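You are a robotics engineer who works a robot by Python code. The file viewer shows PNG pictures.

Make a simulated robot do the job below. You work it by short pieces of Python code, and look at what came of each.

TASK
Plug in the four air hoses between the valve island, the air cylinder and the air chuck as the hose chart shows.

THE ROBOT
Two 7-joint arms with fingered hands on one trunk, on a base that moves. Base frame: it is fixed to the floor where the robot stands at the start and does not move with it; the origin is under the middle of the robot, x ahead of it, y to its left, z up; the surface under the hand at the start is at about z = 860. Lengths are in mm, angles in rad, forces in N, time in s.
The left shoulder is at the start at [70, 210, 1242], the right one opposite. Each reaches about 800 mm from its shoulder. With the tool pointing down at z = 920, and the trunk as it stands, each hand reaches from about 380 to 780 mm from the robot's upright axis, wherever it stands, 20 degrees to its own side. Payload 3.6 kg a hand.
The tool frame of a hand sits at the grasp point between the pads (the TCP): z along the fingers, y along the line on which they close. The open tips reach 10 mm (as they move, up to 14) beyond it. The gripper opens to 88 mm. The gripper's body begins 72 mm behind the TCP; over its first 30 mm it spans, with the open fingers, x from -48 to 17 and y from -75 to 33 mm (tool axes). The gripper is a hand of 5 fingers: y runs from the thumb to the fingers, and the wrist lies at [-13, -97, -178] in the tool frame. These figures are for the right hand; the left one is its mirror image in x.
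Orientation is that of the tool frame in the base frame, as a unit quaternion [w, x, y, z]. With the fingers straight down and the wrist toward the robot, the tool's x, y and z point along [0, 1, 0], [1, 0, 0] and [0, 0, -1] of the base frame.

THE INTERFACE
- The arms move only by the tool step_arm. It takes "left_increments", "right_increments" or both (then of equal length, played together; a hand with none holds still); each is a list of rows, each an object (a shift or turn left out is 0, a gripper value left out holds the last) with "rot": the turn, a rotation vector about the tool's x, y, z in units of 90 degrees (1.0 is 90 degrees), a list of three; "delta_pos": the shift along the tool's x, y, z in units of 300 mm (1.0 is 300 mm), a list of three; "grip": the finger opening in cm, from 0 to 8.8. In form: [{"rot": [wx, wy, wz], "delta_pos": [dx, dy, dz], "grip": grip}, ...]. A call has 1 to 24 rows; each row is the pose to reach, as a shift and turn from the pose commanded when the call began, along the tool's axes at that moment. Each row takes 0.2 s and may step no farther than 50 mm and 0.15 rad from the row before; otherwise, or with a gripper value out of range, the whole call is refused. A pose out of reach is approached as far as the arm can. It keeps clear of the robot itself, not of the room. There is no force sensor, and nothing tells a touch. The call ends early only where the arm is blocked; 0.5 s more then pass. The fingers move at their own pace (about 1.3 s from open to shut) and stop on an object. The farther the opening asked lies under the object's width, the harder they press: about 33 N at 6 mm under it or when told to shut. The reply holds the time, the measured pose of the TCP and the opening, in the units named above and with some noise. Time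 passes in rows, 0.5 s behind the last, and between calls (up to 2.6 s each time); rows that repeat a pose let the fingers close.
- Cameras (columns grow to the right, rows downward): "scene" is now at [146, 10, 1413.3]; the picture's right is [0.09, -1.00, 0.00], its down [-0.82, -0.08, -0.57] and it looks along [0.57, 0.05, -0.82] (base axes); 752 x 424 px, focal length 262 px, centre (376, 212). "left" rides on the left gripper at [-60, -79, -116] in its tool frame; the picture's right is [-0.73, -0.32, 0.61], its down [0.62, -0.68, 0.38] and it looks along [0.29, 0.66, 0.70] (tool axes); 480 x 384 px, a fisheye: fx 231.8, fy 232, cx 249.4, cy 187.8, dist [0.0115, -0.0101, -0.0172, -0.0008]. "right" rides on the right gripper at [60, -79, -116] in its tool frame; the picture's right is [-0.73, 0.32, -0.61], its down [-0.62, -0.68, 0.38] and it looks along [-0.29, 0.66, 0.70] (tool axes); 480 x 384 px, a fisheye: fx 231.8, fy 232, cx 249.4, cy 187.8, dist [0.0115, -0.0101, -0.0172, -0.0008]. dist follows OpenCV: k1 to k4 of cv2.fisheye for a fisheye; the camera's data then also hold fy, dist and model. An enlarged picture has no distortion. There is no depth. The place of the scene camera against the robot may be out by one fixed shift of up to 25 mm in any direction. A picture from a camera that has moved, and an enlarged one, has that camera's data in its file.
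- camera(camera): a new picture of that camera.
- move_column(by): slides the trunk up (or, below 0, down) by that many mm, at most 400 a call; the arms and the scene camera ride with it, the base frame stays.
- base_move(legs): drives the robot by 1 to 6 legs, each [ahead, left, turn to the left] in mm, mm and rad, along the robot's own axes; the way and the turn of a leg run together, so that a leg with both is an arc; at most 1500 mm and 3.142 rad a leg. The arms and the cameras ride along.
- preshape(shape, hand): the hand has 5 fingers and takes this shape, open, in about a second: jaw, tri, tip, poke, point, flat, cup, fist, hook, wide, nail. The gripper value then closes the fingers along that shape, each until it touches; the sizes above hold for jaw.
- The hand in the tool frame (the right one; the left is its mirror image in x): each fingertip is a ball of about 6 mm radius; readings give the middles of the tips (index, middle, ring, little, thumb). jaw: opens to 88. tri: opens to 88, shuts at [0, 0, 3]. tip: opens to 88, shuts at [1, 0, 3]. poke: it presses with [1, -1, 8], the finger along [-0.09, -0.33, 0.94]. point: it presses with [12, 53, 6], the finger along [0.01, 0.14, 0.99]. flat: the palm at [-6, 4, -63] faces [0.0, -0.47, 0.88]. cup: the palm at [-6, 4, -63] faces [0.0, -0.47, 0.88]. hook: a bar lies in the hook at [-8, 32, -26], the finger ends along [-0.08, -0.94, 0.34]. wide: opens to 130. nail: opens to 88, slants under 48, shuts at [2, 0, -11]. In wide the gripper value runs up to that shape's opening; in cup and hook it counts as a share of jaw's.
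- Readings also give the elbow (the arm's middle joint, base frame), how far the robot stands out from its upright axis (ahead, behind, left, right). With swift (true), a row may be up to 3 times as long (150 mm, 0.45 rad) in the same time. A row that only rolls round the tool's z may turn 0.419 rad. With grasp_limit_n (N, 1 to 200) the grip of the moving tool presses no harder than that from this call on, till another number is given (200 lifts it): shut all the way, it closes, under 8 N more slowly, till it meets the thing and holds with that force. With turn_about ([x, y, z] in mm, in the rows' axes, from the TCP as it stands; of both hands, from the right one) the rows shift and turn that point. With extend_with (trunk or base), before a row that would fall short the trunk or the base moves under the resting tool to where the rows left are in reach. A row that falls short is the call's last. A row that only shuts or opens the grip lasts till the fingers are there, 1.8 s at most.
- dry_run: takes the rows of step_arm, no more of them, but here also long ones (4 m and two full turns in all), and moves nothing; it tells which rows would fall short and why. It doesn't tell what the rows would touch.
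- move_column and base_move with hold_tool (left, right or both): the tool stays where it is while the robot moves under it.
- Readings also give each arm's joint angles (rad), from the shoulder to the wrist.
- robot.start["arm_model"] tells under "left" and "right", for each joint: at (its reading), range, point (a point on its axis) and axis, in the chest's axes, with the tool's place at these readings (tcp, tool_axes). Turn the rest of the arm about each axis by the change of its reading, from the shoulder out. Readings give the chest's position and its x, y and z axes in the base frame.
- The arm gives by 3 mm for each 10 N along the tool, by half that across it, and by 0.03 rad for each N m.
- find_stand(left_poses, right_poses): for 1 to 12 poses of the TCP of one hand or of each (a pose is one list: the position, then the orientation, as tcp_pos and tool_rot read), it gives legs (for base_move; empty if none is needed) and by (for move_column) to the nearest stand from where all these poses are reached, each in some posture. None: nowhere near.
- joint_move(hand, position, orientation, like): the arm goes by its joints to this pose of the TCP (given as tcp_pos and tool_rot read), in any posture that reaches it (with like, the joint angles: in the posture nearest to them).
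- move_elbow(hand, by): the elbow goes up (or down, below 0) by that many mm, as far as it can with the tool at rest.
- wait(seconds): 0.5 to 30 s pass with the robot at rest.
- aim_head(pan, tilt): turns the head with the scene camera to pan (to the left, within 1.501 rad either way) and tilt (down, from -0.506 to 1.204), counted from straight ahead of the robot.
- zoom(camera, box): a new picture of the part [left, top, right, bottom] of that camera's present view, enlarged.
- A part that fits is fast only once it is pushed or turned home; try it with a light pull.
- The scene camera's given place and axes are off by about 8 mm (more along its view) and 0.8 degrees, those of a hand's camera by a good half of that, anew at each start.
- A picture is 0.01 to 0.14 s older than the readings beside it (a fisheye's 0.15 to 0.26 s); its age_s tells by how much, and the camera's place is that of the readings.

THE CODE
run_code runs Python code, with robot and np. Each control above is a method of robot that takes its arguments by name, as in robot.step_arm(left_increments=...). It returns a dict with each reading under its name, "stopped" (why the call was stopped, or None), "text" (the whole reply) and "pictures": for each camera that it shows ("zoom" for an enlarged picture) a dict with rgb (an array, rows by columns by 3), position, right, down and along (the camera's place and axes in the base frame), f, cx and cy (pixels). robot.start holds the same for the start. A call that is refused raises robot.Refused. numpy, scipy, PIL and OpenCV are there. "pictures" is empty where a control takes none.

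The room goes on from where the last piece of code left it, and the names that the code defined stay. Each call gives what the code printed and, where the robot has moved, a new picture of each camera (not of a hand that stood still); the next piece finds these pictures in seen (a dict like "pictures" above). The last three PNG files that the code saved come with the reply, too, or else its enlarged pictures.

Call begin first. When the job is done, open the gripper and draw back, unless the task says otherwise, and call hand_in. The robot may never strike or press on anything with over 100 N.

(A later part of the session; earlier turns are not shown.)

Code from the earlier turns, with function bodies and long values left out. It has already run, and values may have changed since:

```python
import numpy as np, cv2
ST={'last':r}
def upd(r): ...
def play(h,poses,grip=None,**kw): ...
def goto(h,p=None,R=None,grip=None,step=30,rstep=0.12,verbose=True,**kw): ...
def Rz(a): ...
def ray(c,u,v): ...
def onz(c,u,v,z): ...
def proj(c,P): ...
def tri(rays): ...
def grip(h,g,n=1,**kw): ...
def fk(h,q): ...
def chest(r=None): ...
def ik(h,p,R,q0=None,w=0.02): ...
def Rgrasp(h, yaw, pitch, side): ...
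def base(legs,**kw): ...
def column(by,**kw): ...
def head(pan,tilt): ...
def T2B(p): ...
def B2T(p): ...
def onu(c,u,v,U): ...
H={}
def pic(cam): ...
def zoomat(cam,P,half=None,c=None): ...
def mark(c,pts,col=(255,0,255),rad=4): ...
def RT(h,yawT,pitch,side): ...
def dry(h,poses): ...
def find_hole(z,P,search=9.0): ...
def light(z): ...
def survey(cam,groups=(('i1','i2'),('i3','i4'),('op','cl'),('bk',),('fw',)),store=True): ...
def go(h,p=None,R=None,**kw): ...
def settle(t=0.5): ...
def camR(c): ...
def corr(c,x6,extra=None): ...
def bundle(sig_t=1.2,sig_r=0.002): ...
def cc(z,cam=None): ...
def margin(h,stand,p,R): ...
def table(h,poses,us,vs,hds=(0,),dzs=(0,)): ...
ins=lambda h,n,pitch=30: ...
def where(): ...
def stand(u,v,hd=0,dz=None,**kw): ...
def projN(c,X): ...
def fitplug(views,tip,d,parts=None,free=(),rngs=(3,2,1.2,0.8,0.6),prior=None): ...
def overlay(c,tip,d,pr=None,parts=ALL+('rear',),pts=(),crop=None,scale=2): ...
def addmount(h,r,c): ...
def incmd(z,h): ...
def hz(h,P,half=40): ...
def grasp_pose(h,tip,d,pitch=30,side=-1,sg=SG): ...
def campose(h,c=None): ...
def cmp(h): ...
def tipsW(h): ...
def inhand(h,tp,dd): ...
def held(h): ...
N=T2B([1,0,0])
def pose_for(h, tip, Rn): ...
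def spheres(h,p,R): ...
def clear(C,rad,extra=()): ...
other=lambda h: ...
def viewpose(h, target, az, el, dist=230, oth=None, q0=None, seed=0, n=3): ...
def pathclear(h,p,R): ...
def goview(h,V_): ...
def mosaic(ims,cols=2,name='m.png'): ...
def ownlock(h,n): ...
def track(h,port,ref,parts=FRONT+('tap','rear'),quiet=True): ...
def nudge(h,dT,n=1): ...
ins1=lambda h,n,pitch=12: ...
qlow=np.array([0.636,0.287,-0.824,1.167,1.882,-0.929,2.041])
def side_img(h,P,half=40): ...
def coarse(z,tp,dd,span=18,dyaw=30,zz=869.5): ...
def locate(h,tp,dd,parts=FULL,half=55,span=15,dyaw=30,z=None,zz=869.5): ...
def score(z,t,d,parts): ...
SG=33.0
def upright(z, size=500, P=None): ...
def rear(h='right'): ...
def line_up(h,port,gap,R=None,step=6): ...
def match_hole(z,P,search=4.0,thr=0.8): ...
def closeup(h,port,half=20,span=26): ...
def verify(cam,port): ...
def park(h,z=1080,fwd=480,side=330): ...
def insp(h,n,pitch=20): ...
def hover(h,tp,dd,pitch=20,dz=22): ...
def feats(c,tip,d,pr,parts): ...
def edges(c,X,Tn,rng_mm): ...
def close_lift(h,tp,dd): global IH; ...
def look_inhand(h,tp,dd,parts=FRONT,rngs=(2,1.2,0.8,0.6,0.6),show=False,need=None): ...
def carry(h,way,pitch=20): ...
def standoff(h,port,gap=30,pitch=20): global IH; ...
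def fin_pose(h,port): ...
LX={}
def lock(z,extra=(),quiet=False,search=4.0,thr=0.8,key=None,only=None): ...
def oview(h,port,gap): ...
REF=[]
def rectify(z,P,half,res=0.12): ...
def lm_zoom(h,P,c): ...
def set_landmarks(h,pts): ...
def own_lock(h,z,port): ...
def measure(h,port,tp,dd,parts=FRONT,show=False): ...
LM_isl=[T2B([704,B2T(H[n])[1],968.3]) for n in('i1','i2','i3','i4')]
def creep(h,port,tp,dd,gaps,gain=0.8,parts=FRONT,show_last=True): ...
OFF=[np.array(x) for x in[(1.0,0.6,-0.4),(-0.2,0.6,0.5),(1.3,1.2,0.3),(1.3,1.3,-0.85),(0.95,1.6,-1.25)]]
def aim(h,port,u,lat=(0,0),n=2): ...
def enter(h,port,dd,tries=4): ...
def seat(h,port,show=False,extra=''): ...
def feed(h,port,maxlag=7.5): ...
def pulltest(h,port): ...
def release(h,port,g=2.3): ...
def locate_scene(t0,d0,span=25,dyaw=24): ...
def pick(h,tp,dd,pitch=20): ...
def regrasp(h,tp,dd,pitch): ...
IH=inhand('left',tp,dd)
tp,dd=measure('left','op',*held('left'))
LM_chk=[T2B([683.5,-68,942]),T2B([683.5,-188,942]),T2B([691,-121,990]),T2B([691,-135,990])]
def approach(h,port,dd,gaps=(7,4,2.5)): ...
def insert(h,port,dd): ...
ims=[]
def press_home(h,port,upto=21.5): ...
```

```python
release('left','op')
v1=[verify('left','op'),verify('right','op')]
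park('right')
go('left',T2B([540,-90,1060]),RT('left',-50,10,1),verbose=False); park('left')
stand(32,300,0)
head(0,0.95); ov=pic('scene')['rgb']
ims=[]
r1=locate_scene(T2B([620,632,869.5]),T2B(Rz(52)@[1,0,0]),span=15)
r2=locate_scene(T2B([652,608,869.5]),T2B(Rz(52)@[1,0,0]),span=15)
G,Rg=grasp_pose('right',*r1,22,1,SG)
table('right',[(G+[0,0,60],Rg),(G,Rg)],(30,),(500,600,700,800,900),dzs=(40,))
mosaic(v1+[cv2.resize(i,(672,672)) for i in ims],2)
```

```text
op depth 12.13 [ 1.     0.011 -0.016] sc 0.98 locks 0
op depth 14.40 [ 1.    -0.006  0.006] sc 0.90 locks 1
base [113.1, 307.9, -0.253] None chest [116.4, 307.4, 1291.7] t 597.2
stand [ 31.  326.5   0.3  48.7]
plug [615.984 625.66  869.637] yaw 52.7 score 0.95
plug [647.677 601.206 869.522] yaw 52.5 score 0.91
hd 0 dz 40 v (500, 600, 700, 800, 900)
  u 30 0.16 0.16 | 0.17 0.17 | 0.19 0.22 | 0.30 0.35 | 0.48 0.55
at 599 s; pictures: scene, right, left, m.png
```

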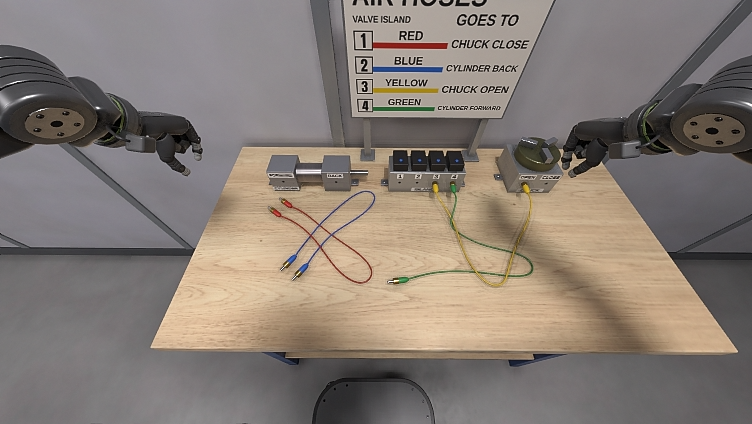

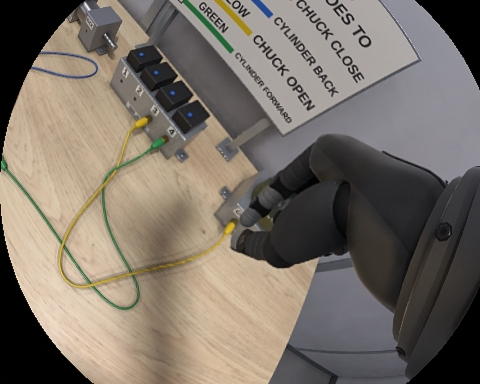

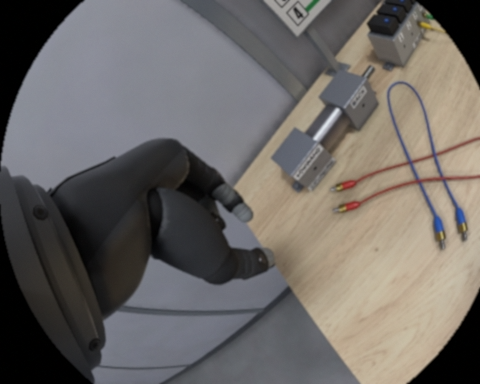

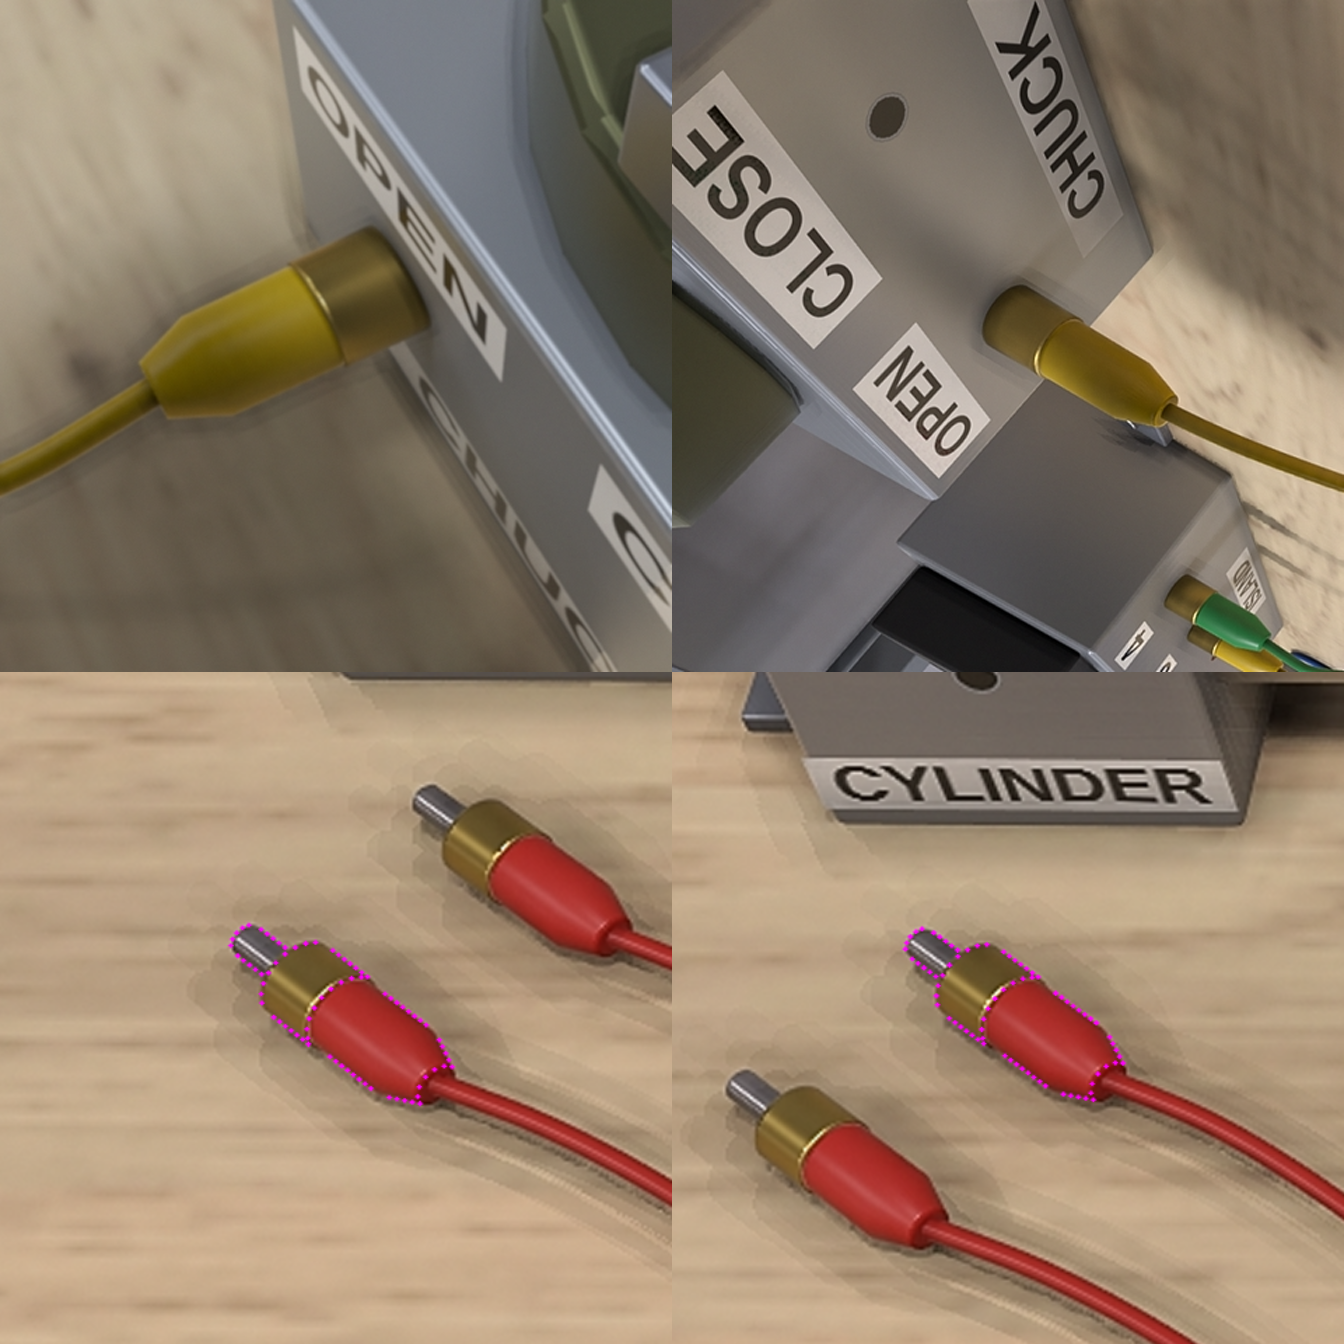

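```python
stand(32,560,0)
ims=[]
try:
    r1=locate_scene(*r1,span=8,dyaw=8)
    tp,dd=hover('right',*r1,pitch=22); tp,dd=pick('right',tp,dd,pitch=22)
except Exception as ex: print('EX',repr(ex))
mosaic(ims,4)
```

```text
base [173.8, 535.4, -0.254] None chest [177.0, 532.1, 1292.1] t 600.8
stand [ 31.8 562.    0.2  49.1]
plug [615.747 625.252 869.437] yaw 52.4 score 0.83
right at [727.  426.2 894.8] err [-0.761 -0.968  1.1  ] rot err [-0.    -0.001 -0.003] open 22.0 q [1.307, 0.079, -2.049, 1.365, 0.581, -1.206, 2.562] t 606.6
inhand [-6.89 -0.09 24.95] [ 0.936 -0.009  0.352] dirT [0.604 0.797 0.024] score 0.94 open 22.0 [-0.5, 17.8, 3.3] [0.4, -19.1, 3.4]
inhand [-2.46 -0.67  6.14] [0.933 0.002 0.361] dirT [0.606 0.796 0.015] score 0.98 open 22.0 [-0.5, 17.8, 3.3] [0.4, -19.1, 3.4]
inhand [ 0.19 -0.69  2.77] [ 0.932 -0.002  0.361] dirT [0.604 0.797 0.014] score 0.96 open 18.0 [-0.3, 16.0, 3.6] [-0.5, -17.0, 3.6]
inhand [ 0.48 -0.99  2.92] [ 0.931 -0.072  0.358] dirT [0.547 0.837 0.017] score 0.96 open 7.4 [0.8, 9.7, 3.9] [0.3, -10.6, 3.2]
inhand [ 0.55 -0.64  3.24] [ 0.93  -0.037  0.366] dirT [0.576 0.817 0.009] score 0.85 open 7.5 [0.8, 9.7, 3.9] [0.6, -10.3, 1.5]
inhand [-0.46 -0.75  3.46] [0.906 0.026 0.422] dirT [ 0.625  0.779 -0.052] score 0.87 open 7.4 [0.4, 9.3, 2.5] [-0.2, -10.8, 3.6]
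at 618 s; pictures: scene, right, left, m.png
```

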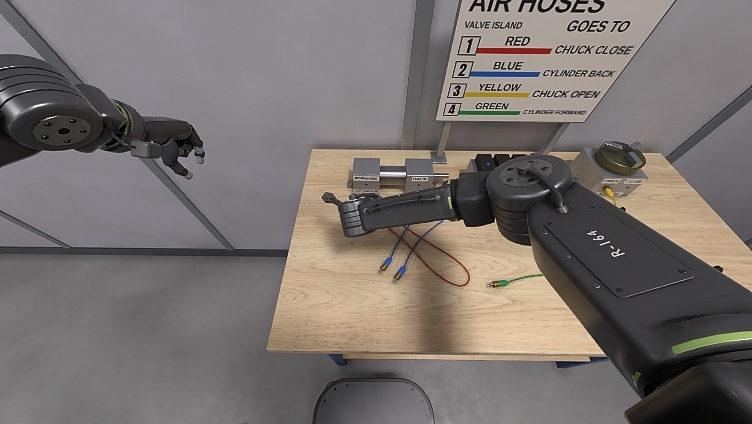

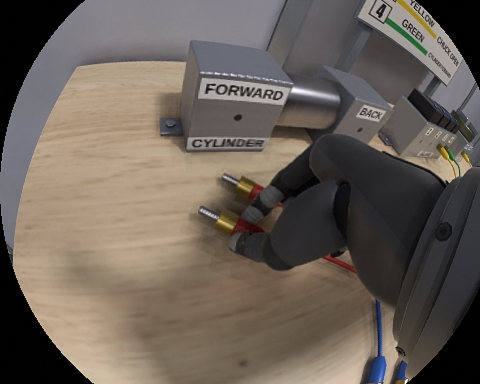

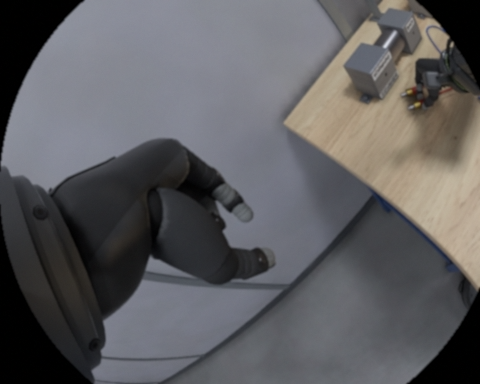

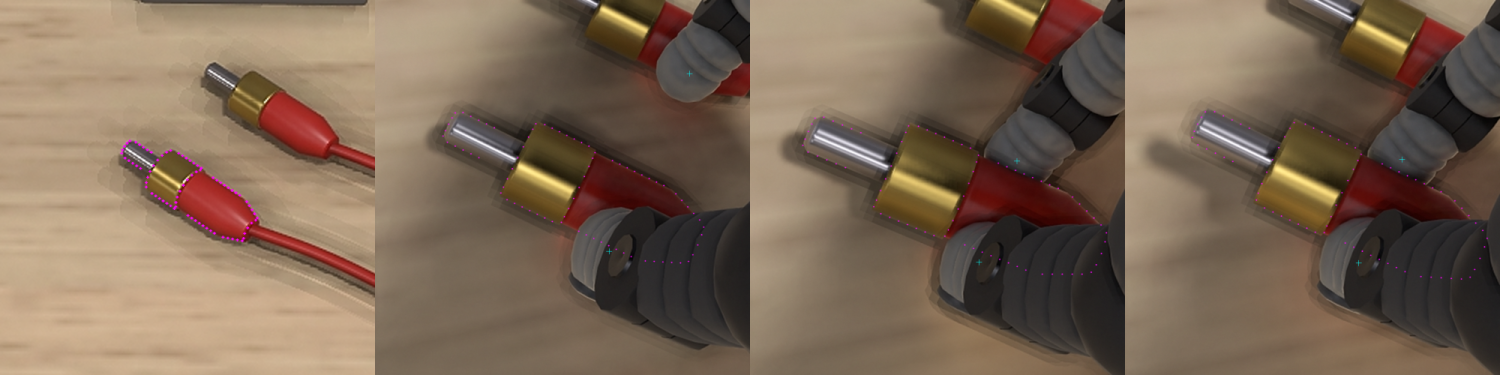

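```python
def prepare(h,port,LM,az=66,el=14,dist=275):
    global IH
    o=other(h); grip(o,0.6)
    VA=viewpose(o,H[port]-15*N,az,el,dist=dist,q0=qlow,n=3); goview(o,VA)
    LX.clear(); REF.clear(); OFF.clear()
    tp,dd=measure(h,port,*held(h)); assert ST['sc']>0.55
    IH=inhand(h,tp,dd); line_up(h,port,14,step=5)
    tp,dd=measure(h,port,*held(h)); assert ST['sc']>0.55
    if np.abs(B2T(dd)[1:]).max()>0.025:
        IH=inhand(h,tp,dd); line_up(h,port,14,step=5); tp,dd=measure(h,port,*held(h))
    tp,dd=measure(h,port,tp,dd,show=True); OFF.append(B2T(tp-held(h)[0]))
    assert ST['views'][0]['nlock']>0 and ST['views'][1]['nlock']>0
    set_landmarks(h,LM); return tp,dd
ims=[]
try:
    IH=(np.array([0.5,-0.7,3.2])+SG*np.array([0.93,-0.037,0.364]),np.array([0.93,-0.037,0.364])/np.linalg.norm([0.93,-0.037,0.364]))
    carry('right',[(590,590,925,50),(565,470,940,32),(570,340,935,10),(585,258,925,2)],21)
    standoff('right','i1',30)
    tp,dd=prepare('right','i1',LM_isl)
except Exception as ex: print('EX',repr(ex))
if ims: mosaic(ims,2)
```

```text
inhand [ 0.1  -1.05  3.61] [ 0.936 -0.001  0.352] dirT [0.999 0.036 0.007] score 0.98 open 7.6 [0.4, 9.3, 2.5] [0.2, -11.1, 2.3]
right at [662.7  88.9 906.6] err [-0.758 -2.435  0.483] rot err [-0.     0.005 -0.005] open 7.6 q [1.459, 0.565, -2.213, 1.386, 0.918, -1.286, 2.887] t 628.4
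view cost 0.36 tcp [509.044 383.218 951.828] az 66 el 14 dist 305 clear 35 hand 50 q [ 0.538  0.144 -1.058  1.221  1.841 -0.556  1.82 ] zT [ 0.191 -0.914  0.359] yT [-0.031 -0.371 -0.928]
path [34.859 49.996]
left at [589.6 238.8 953.1] err [-0.237 -2.185  1.272] rot err [-0.     0.     0.005] open 3.3 q [0.749, 0.222, -1.426, 1.251, 2.374, -0.335, 1.585] t 638.2
tip-hole [-28.65  -3.13  -2.05] dir [0.014 0.007] | cmd [-30.  -0.   0.] | inhand [0.6 0.7 3.2] [-0.018  0.341] sc [0.74 0.92] ['hole 0.97'] [('i1', 1.0), ('i2', 0.98)] open 7.6
right at [679.   90.6 908.3] err [ 0.376 -0.507 -0.115] rot err [-0.001 -0.004  0.002] open 7.6 q [1.463, 0.52, -2.217, 1.316, 0.962, -1.272, 2.859] t 641.1
tip-hole [-14.54   2.5    0.99] dir [0.006 0.007] | cmd [-14.   0.   0.] | inhand [0.8 0.4 2.9] [-0.017  0.339] sc [0.98 0.83] ['hole 0.96'] [('i1', 1.0), ('i2', 0.98)] open 7.6
tip-hole [-14.53   2.51   0.99] dir [0.007 0.006] | cmd [-14.   0.   0.] | inhand [0.8 0.5 2.9] [-0.018  0.34 ] sc [1.   0.83] ['hole 0.96'] [('i1', 1.0), ('i2', 0.98)] open 7.6
landmarks [array([704., 258., 968.]), array([704., 208., 968.]), array([704., 158., 968.]), array([704., 108., 968.])]
at 642 s; pictures: scene, right, left, m.png
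```

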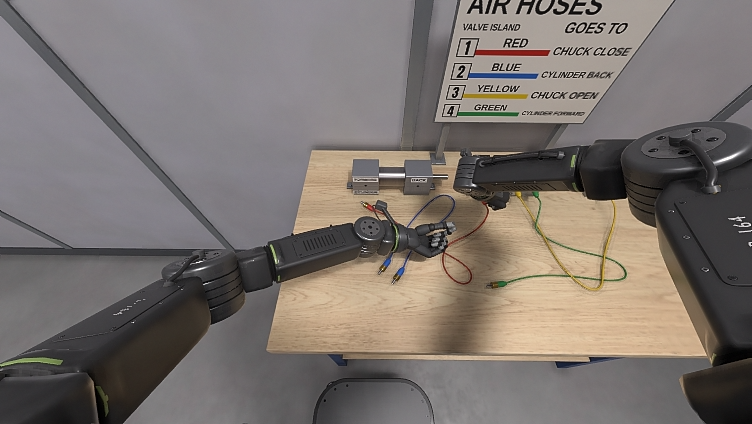

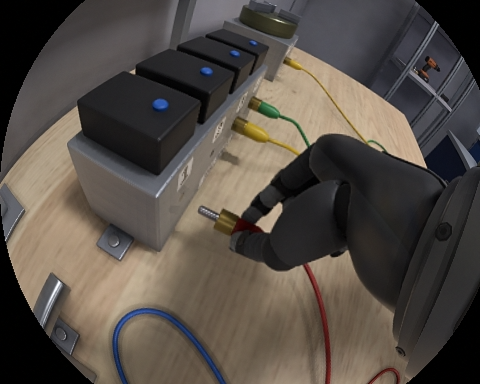

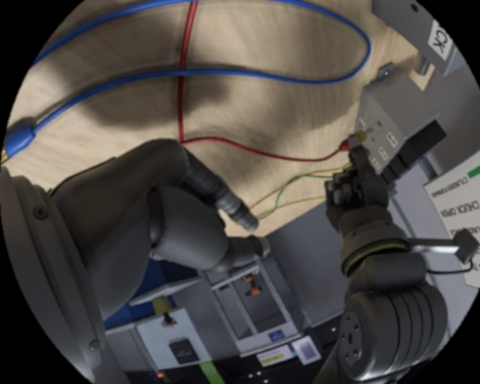

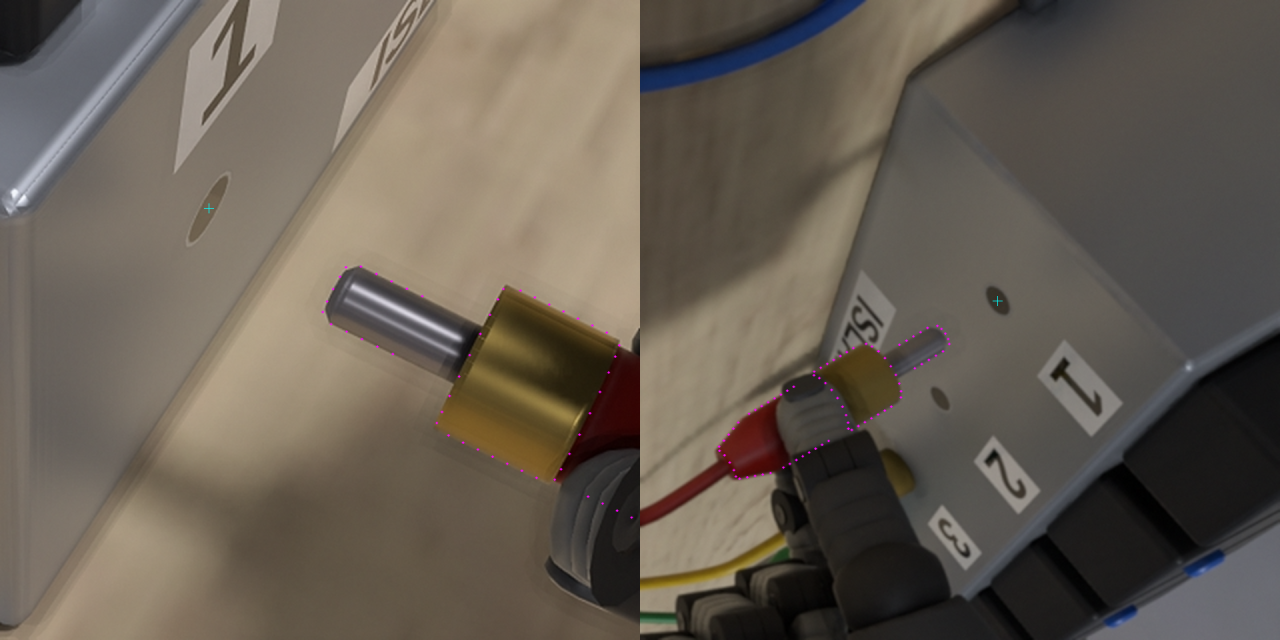

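```python
def feed(h,port,maxlag=8.5):
    u,d=seat(h,port)
    for k in range(16):
        dT=B2T(d); lat=np.clip(dT[1:]*12,-.5,.5)*(np.abs(dT[1:])>0.02)
        nudge(h,[1.9 if ST['lag']<5.5 else 1.3,lat[0],lat[1]],2); settle(); u,d=seat(h,port)
        assert ST['last'][h+'_opening']>2,'opening'
        if u>13.4 and ST['lag']>5: return u
        if u<13.4: assert ST['sc']>0.4 and np.abs(ST['dyaw']).max()<0.13,'check'
        assert ST['lag']<maxlag,'stalled'
    raise RuntimeError('too many steps')
ims=[]
ok=insert('right','i1',dd)
mosaic(ims,2)
```

```text
tip-hole [-7.02 -1.52  1.55] dir [0.009 0.007] | cmd [-6.5 -2.5 -1. ] | inhand [0.8 0.5 2.9] [-0.02  0.34] sc [0.98 0.81] ['hole 0.89', '0.99', '0.99', '0.99', '1.00', 'res 0.5'] [('i1', 0.99), ('i2', 0.9)] open 7.6
tip-hole [-3.88  0.44  0.33] dir [0.01 0.01] | cmd [-3.5 -1.7 -1.8] | inhand [0.7 0.5 3. ] [-0.021  0.337] sc [0.96 0.85] ['0.99', '0.99', '0.99', '0.99', 'res 0.4'] [('i2', 0.98)] open 7.6
tip-hole [-2.47  0.62  0.11] dir [0.012 0.01 ] | cmd [-2.  -1.9 -1.9] | inhand [0.8 0.6 3. ] [-0.023  0.337] sc [0.98 0.85] ['0.99', '0.99', '0.99', '0.99', 'res 0.3'] [('i2', 0.97)] open 7.6
tip-hole [ 1.66 -0.61 -0.28] dir [0.021 0.014] | cmd [ 2.7 -2.1 -1.9] | inhand [0.7 0.6 3.1] [-0.032  0.333] sc [1.   0.85] ['0.98', '0.98', '0.99', '0.99', 'res 0.3'] [] open 7.6
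entered
 depth 1.46 dir [0.034 0.018] sc 0.92 [] | cmd 2.20 | shift [-1.2  3.3  1.9] [-0.001 -0.005] sc 1.00 open 7.6
 depth 3.17 dir [ 0.041 -0.006] sc 0.95 [] | cmd 4.10 | shift [-1.6  2.8  1. ] [ 0.018 -0.017] sc 1.00 open 7.6
 depth 3.64 dir [-0.029 -0.006] sc 0.87 [] | cmd 6.00 | shift [-2.   2.9  1.2] [ 0.008 -0.007] sc 0.97 open 7.6
 depth 4.62 dir [-0.027 -0.002] sc 0.84 [] | cmd 7.90 | shift [-2.1  2.9  1.1] [ 0.004 -0.003] sc 0.97 open 7.5
 depth 7.40 dir [-0.027  0.02 ] sc 0.82 [] | cmd 9.80 | shift [-1.9  2.9  1.1] [-0.005 -0.001] sc 0.97 open 7.5
 depth 7.35 dir [-0.018  0.006] sc 0.79 [] | cmd 11.70 | shift [-2.4  3.3  1.7] [ 0.001 -0.004] sc 0.97 open 7.5
 depth 7.40 dir [-0.009 -0.001] sc 0.82 [] | cmd 13.60 | shift [-2.9  3.4  1.7] [ 0.028 -0.011] sc 1.00 open 7.5
 depth 7.67 dir [-0.015  0.005] sc 0.79 [] | cmd 14.90 | shift [-2.9  3.2  1.5] [ 0.021 -0.004] sc 1.00 open 7.5
 depth 8.87 dir [-0.016  0.014] sc 0.76 [] | cmd 16.20 | shift [-3.3  3.1  1.3] [0.008 0.004] sc 0.97 open 7.3
 depth 8.94 dir [-0.016  0.012] sc 0.71 [] | cmd 17.50 | shift [-3.4  3.3  1.5] [ 0.012 -0.   ] sc 0.91 open 6.9
EX AssertionError('stalled')
at 658 s; pictures: scene, right, m.png
```

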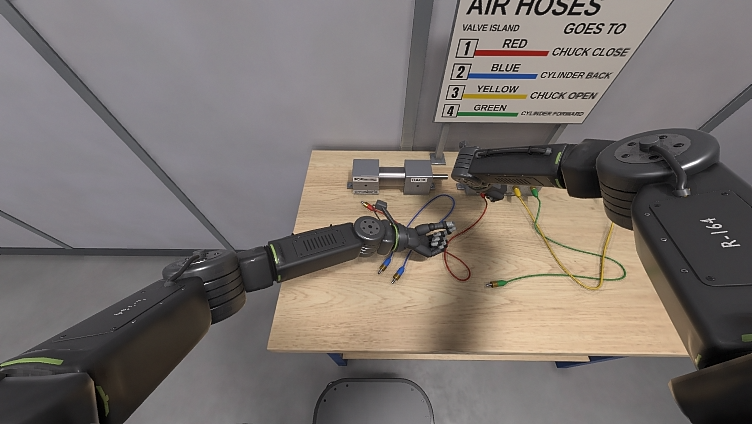

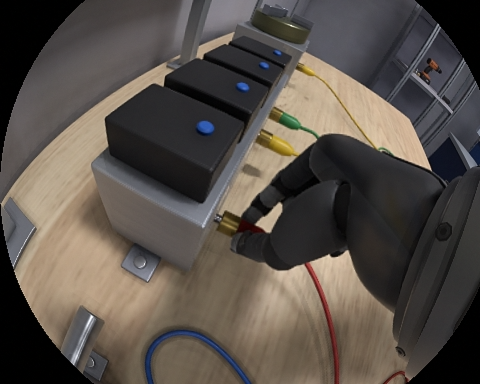

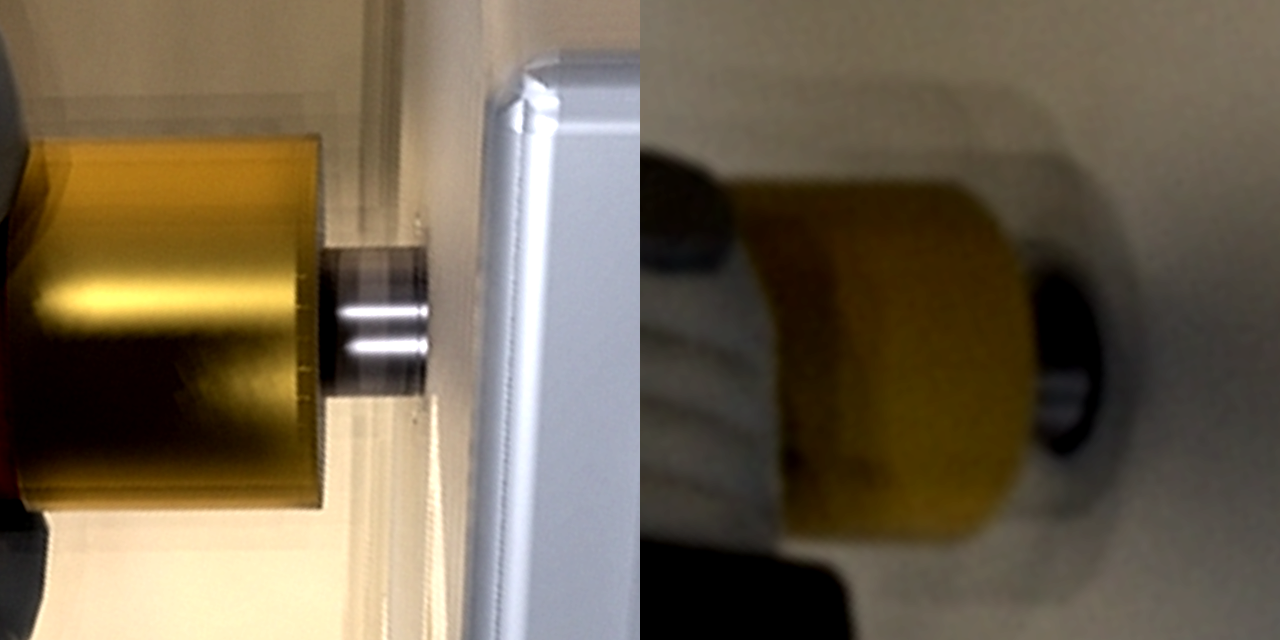

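```python
ims=[]
try: feed('right','i1',maxlag=11.5); pulltest('right','i1')
except Exception as ex: print('EX',repr(ex)); ims.extend(closeup('right','i1'))
mosaic(ims,2)
```

```text
depth 8.67 dir [-0.031  0.005] sc 0.76 [] | cmd 17.50 | shift [-3.4  3.2  1.4] [0.012 0.   ] sc 0.91 open 6.9
 depth 13.01 dir [-0.027 -0.013] sc 0.76 [] | cmd 18.80 | shift [-2.9  2.9  1.1] [ 0.002 -0.007] sc 0.94 open 7.2
 depth 12.87 dir [-0.023 -0.015] sc 0.74 [] | cmd 20.10 | shift [-3.3  3.   0.8] [ 0.005 -0.007] sc 0.94 open 7.2
 depth 12.62 dir [-0.024 -0.013] sc 0.74 [] | cmd 21.40 | shift [-3.4  3.1  1.1] [ 0.012 -0.007] sc 0.91 open 7.2
 depth 12.57 dir [-0.028 -0.014] sc 0.71 [] | cmd 22.70 | shift [-4.2  3.4  1.5] [ 0.01  -0.014] sc 0.88 open 7.2
 depth 12.76 dir [0.033 0.011] sc 0.76 [] | cmd 24.00 | shift [-2.9  2.9  0.3] [ 0.011 -0.013] sc 0.47 open 7.5
 depth 12.79 dir [0.036 0.013] sc 0.74 [] | cmd 25.30 | shift [-2.9  3.2  0.2] [ 0.009 -0.018] sc 0.44 open 7.5
EX AssertionError('stalled')
at 665 s; pictures: scene, right, m.png
```

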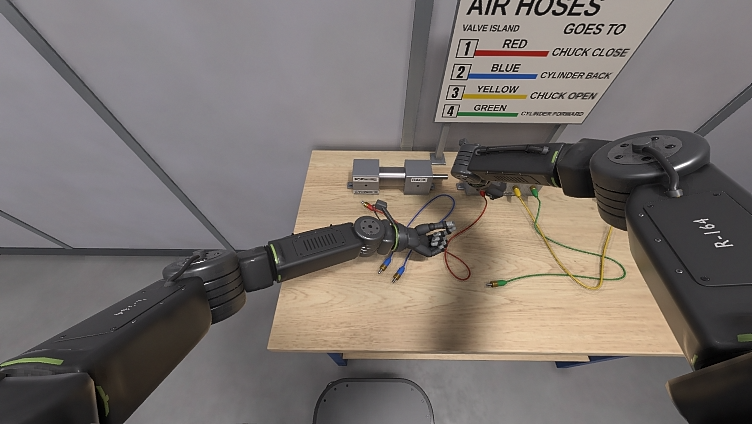

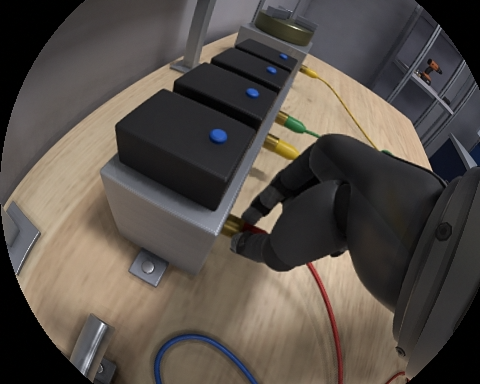

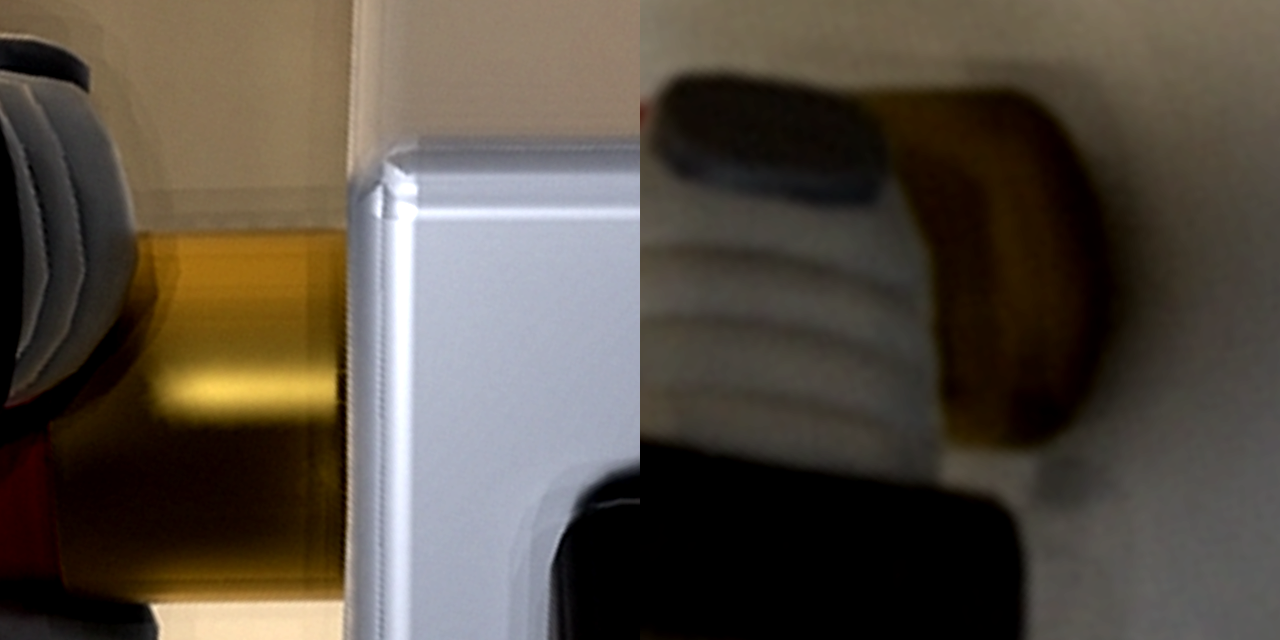

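```python
def feed(h,port,maxlag=11):
    u,d=seat(h,port); prev=u
    for k in range(18):
        dT=B2T(d); lat=np.clip(dT[1:]*12,-.5,.5)*(np.abs(dT[1:])>0.02)
        nudge(h,[1.9 if ST['lag']<5.5 else 1.3,lat[0],lat[1]],2); settle(); u,d=seat(h,port)
        assert ST['last'][h+'_opening']>2,'opening'
        if u>12.3 and prev>12.3 and u-prev<0.5 and ST['lag']>5: return u
        if u<12.3: assert ST['sc']>0.4 and np.abs(ST['dyaw']).max()<0.13,'check'
        assert ST['lag']<maxlag,'stalled'; prev=u
    raise RuntimeError('too many steps')
ims=[]
nudge('right',[-7,0,0],5); settle(); seat('right','i1')
nudge('right',[-6,0,0],5); settle(); u,d=seat('right','i1',extra='pull'); ims+=closeup('right','i1')
assert u>12
nudge('right',[3,0,0],3); settle()
release('right','i1')
ims+=[verify('left','i1'),verify('right','i1')]
mosaic(ims,2)
```

```text
depth 14.69 dir [0.032 0.011] sc 0.71 [] | cmd 18.30 | shift [-4.1  3.8  0.9] [-0.001 -0.009] sc 0.84 open 7.2
pull depth 14.69 dir [0.02  0.047] sc 0.84 [] | cmd 12.30 | shift [-0.4  4.4 -0.9] [-0.018  0.015] sc 0.81 open 9.1
i1 depth 14.09 [0.998 0.04  0.041] sc 0.98 locks 1
i1 depth 12.80 [0.999 0.009 0.033] sc 1.00 locks 0
at 676 s; pictures: scene, right, m.png
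```

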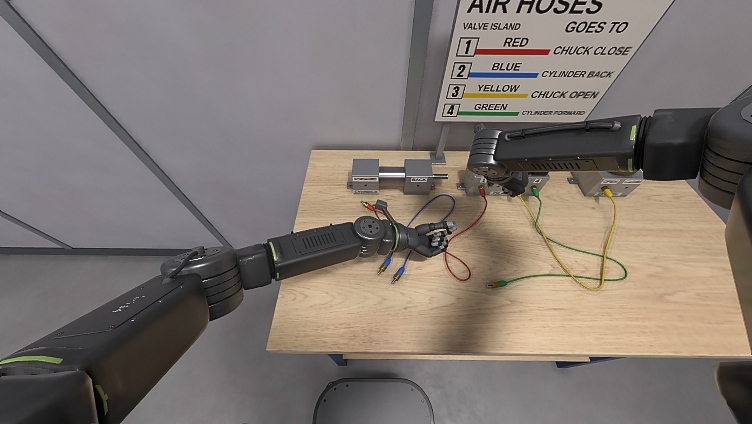

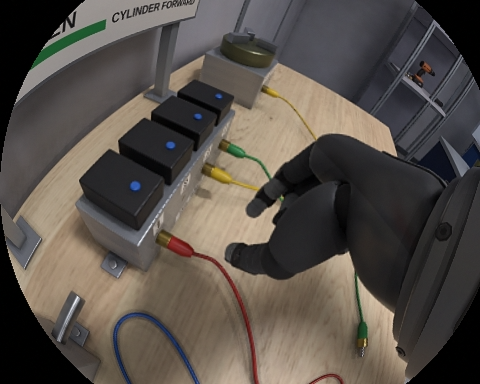

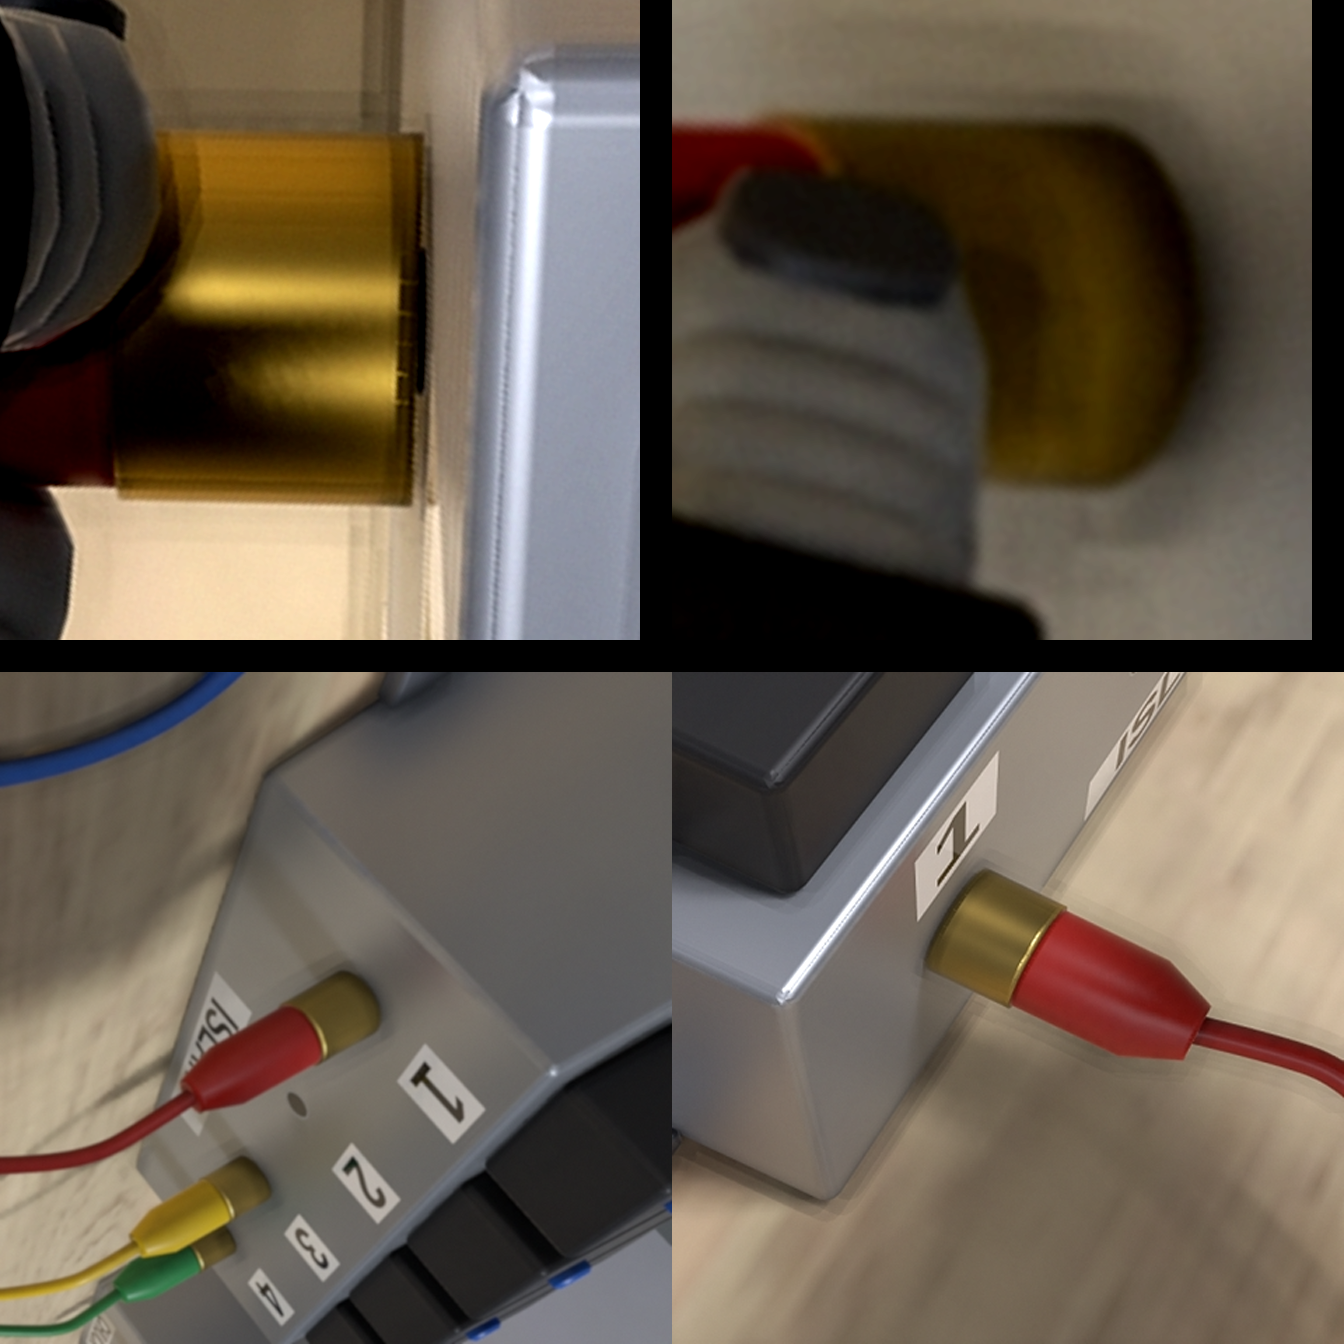

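```python
park('left')
go('right',T2B([540,230,1050]),RT('right',50,10,1),verbose=False); park('right')
head(-0.1,1.0)
ims=[]
zz=zoomat('scene',T2B([520,420,862]),150)
b1=locate_scene(T2B([428,560,869.5]),T2B(Rz(140)@[1,0,0]),span=15)
b2=locate_scene(T2B([404,527,869.5]),T2B(Rz(140)@[1,0,0]),span=15)
for b_ in(b1,b2):
    G,Rg=grasp_pose('right',*b_,22,1,SG)
    table('right',[(G+[0,0,60],Rg),(G,Rg)]+insp('right','i2'),(-40,30),(350,430,510,590),dzs=(40,))
mosaic([cv2.resize(zz['rgb'],None,fx=1.6,fy=1.6)],1)
```

```text
plug [426.133 551.379 870.281] yaw 144.6 score 0.85
plug [402.913 518.49  870.231] yaw 144.7 score 0.79
hd 0 dz 40 v (350, 430, 510, 590)
  u -40 0.41 0.33 0.09  --  | 0.63 0.59 0.14  --  | 0.62 0.64 0.18 0.24 | 0.59 0.61 0.25  -- 
  u 30 0.51 0.47 0.05 0.09 | 0.64 0.67 0.09 0.12 | 0.64 0.68 0.11 0.14 | 0.65 0.68 0.15 0.20
hd 0 dz 40 v (350, 430, 510, 590)
  u -40 0.55 0.49 0.09  --  | 0.64 0.67 0.14  --  | 0.63 0.65 0.18 0.24 | 0.60 0.62 0.25  -- 
  u 30 0.62 0.60 0.05 0.09 | 0.63 0.67 0.09 0.12 | 0.61 0.68 0.11 0.14 | 0.58 0.69 0.15 0.20
at 689 s; pictures: scene, right, left, m.png
```

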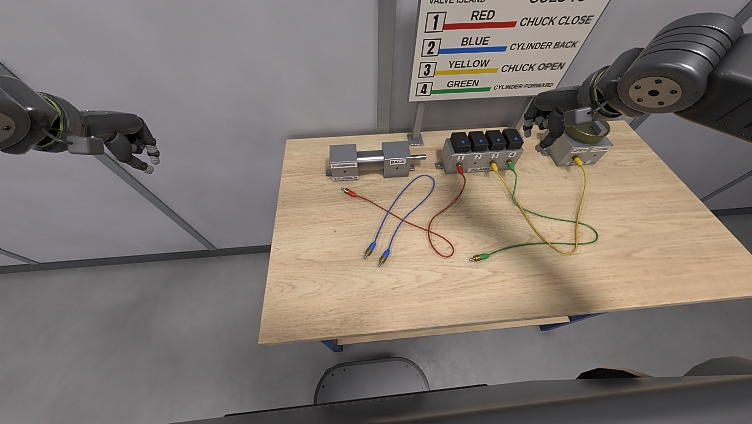

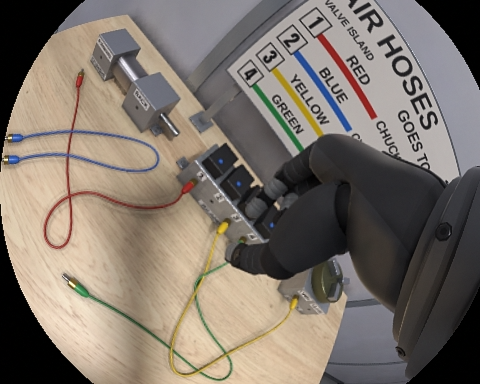

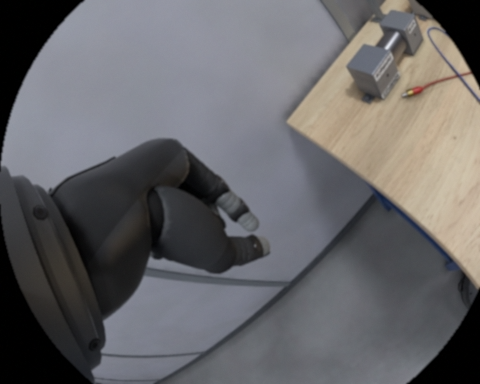

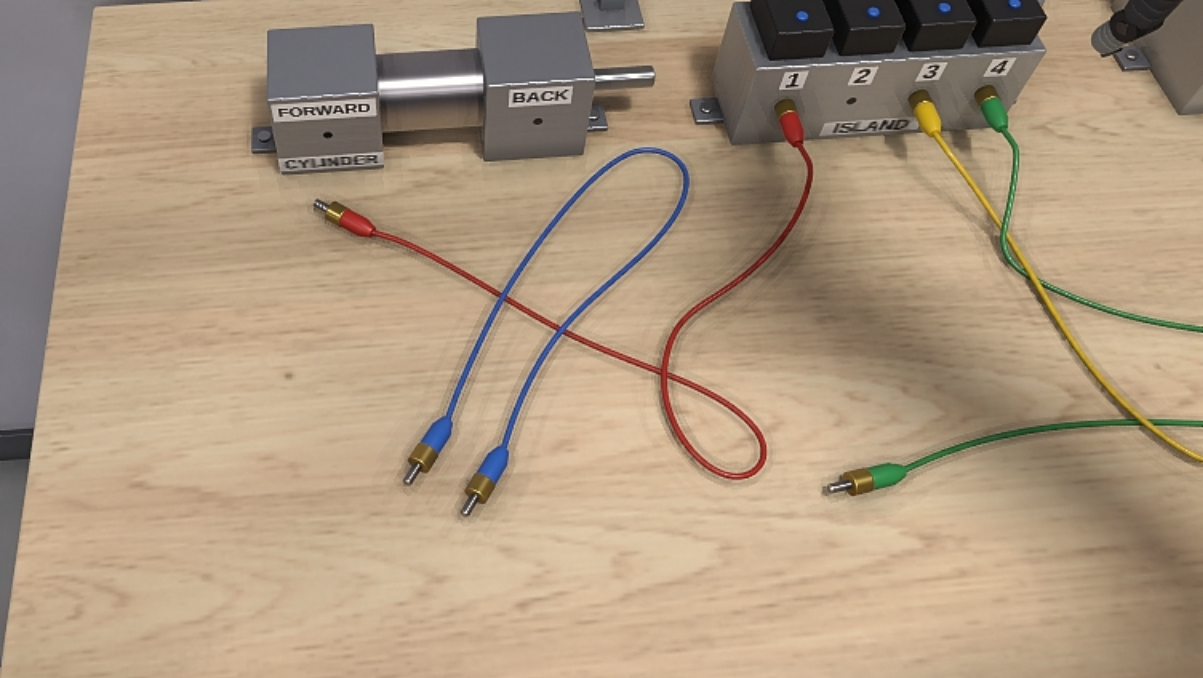

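```python
stand(32,515,0)
ims=[]
try:
    b2=locate_scene(*b2,span=8,dyaw=8)
    tp,dd=hover('right',*b2,pitch=22); tp,dd=pick('right',tp,dd,pitch=22)
except Exception as ex: print('EX',repr(ex))
mosaic(ims,4)
```

```text
base [159.9, 487.3, -0.255] None chest [165.5, 487.7, 1303.1] t 690.4
stand [ 30.6 512.    0.1  60.1]
plug [403.112 518.71  870.241] yaw 144.7 score 0.81
right at [545.1 371.8 890.8] err [ 1.445 -1.164 -2.723] rot err [ 0.004 -0.004  0.002] open 26.5 q [1.354, 0.59, -2.152, 1.77, 1.358, -0.204, 0.387] t 695.1
inhand [-8.85 -1.03 21.73] [0.924 0.02  0.382] dirT [-0.804  0.594 -0.008] score 0.98 open 26.5 [0.1, 18.9, 3.4] [-0.2, -19.3, 2.7]
inhand [-2.27 -0.36  6.7 ] [0.921 0.007 0.389] dirT [-0.8    0.6   -0.016] score 0.94 open 26.5 [0.1, 18.9, 3.4] [-0.2, -19.3, 2.7]
inhand [-0.9   0.18  3.58] [0.916 0.006 0.4  ] dirT [-0.796  0.604 -0.028] score 0.94 open 18.9 [-0.8, 16.4, 3.7] [0.0, -16.5, 2.2]
inhand [-0.06  0.15  3.07] [0.916 0.007 0.402] dirT [-0.796  0.605 -0.03 ] score 0.96 open 18.9 [-0.8, 16.4, 3.7] [0.0, -16.5, 2.2]
inhand [ 0.94 -1.6   4.05] [ 0.928 -0.081  0.364] dirT [-0.846  0.533  0.01 ] score 0.91 open 6.6 [1.9, 9.2, 3.2] [-0.9, -11.2, 3.5]
inhand [ 1.38 -1.39  4.02] [ 0.937 -0.071  0.341] dirT [-0.84   0.541  0.035] score 0.91 open 6.8 [1.9, 9.2, 3.2] [0.9, -10.6, 2.2]
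inhand [ 1.11 -1.91  3.75] [0.919 0.031 0.392] dirT [-0.781  0.624 -0.019] score 0.96 open 6.2 [1.3, 8.8, 4.5] [1.6, -10.4, 2.1]
at 708 s; pictures: scene, right, left, m.png
```

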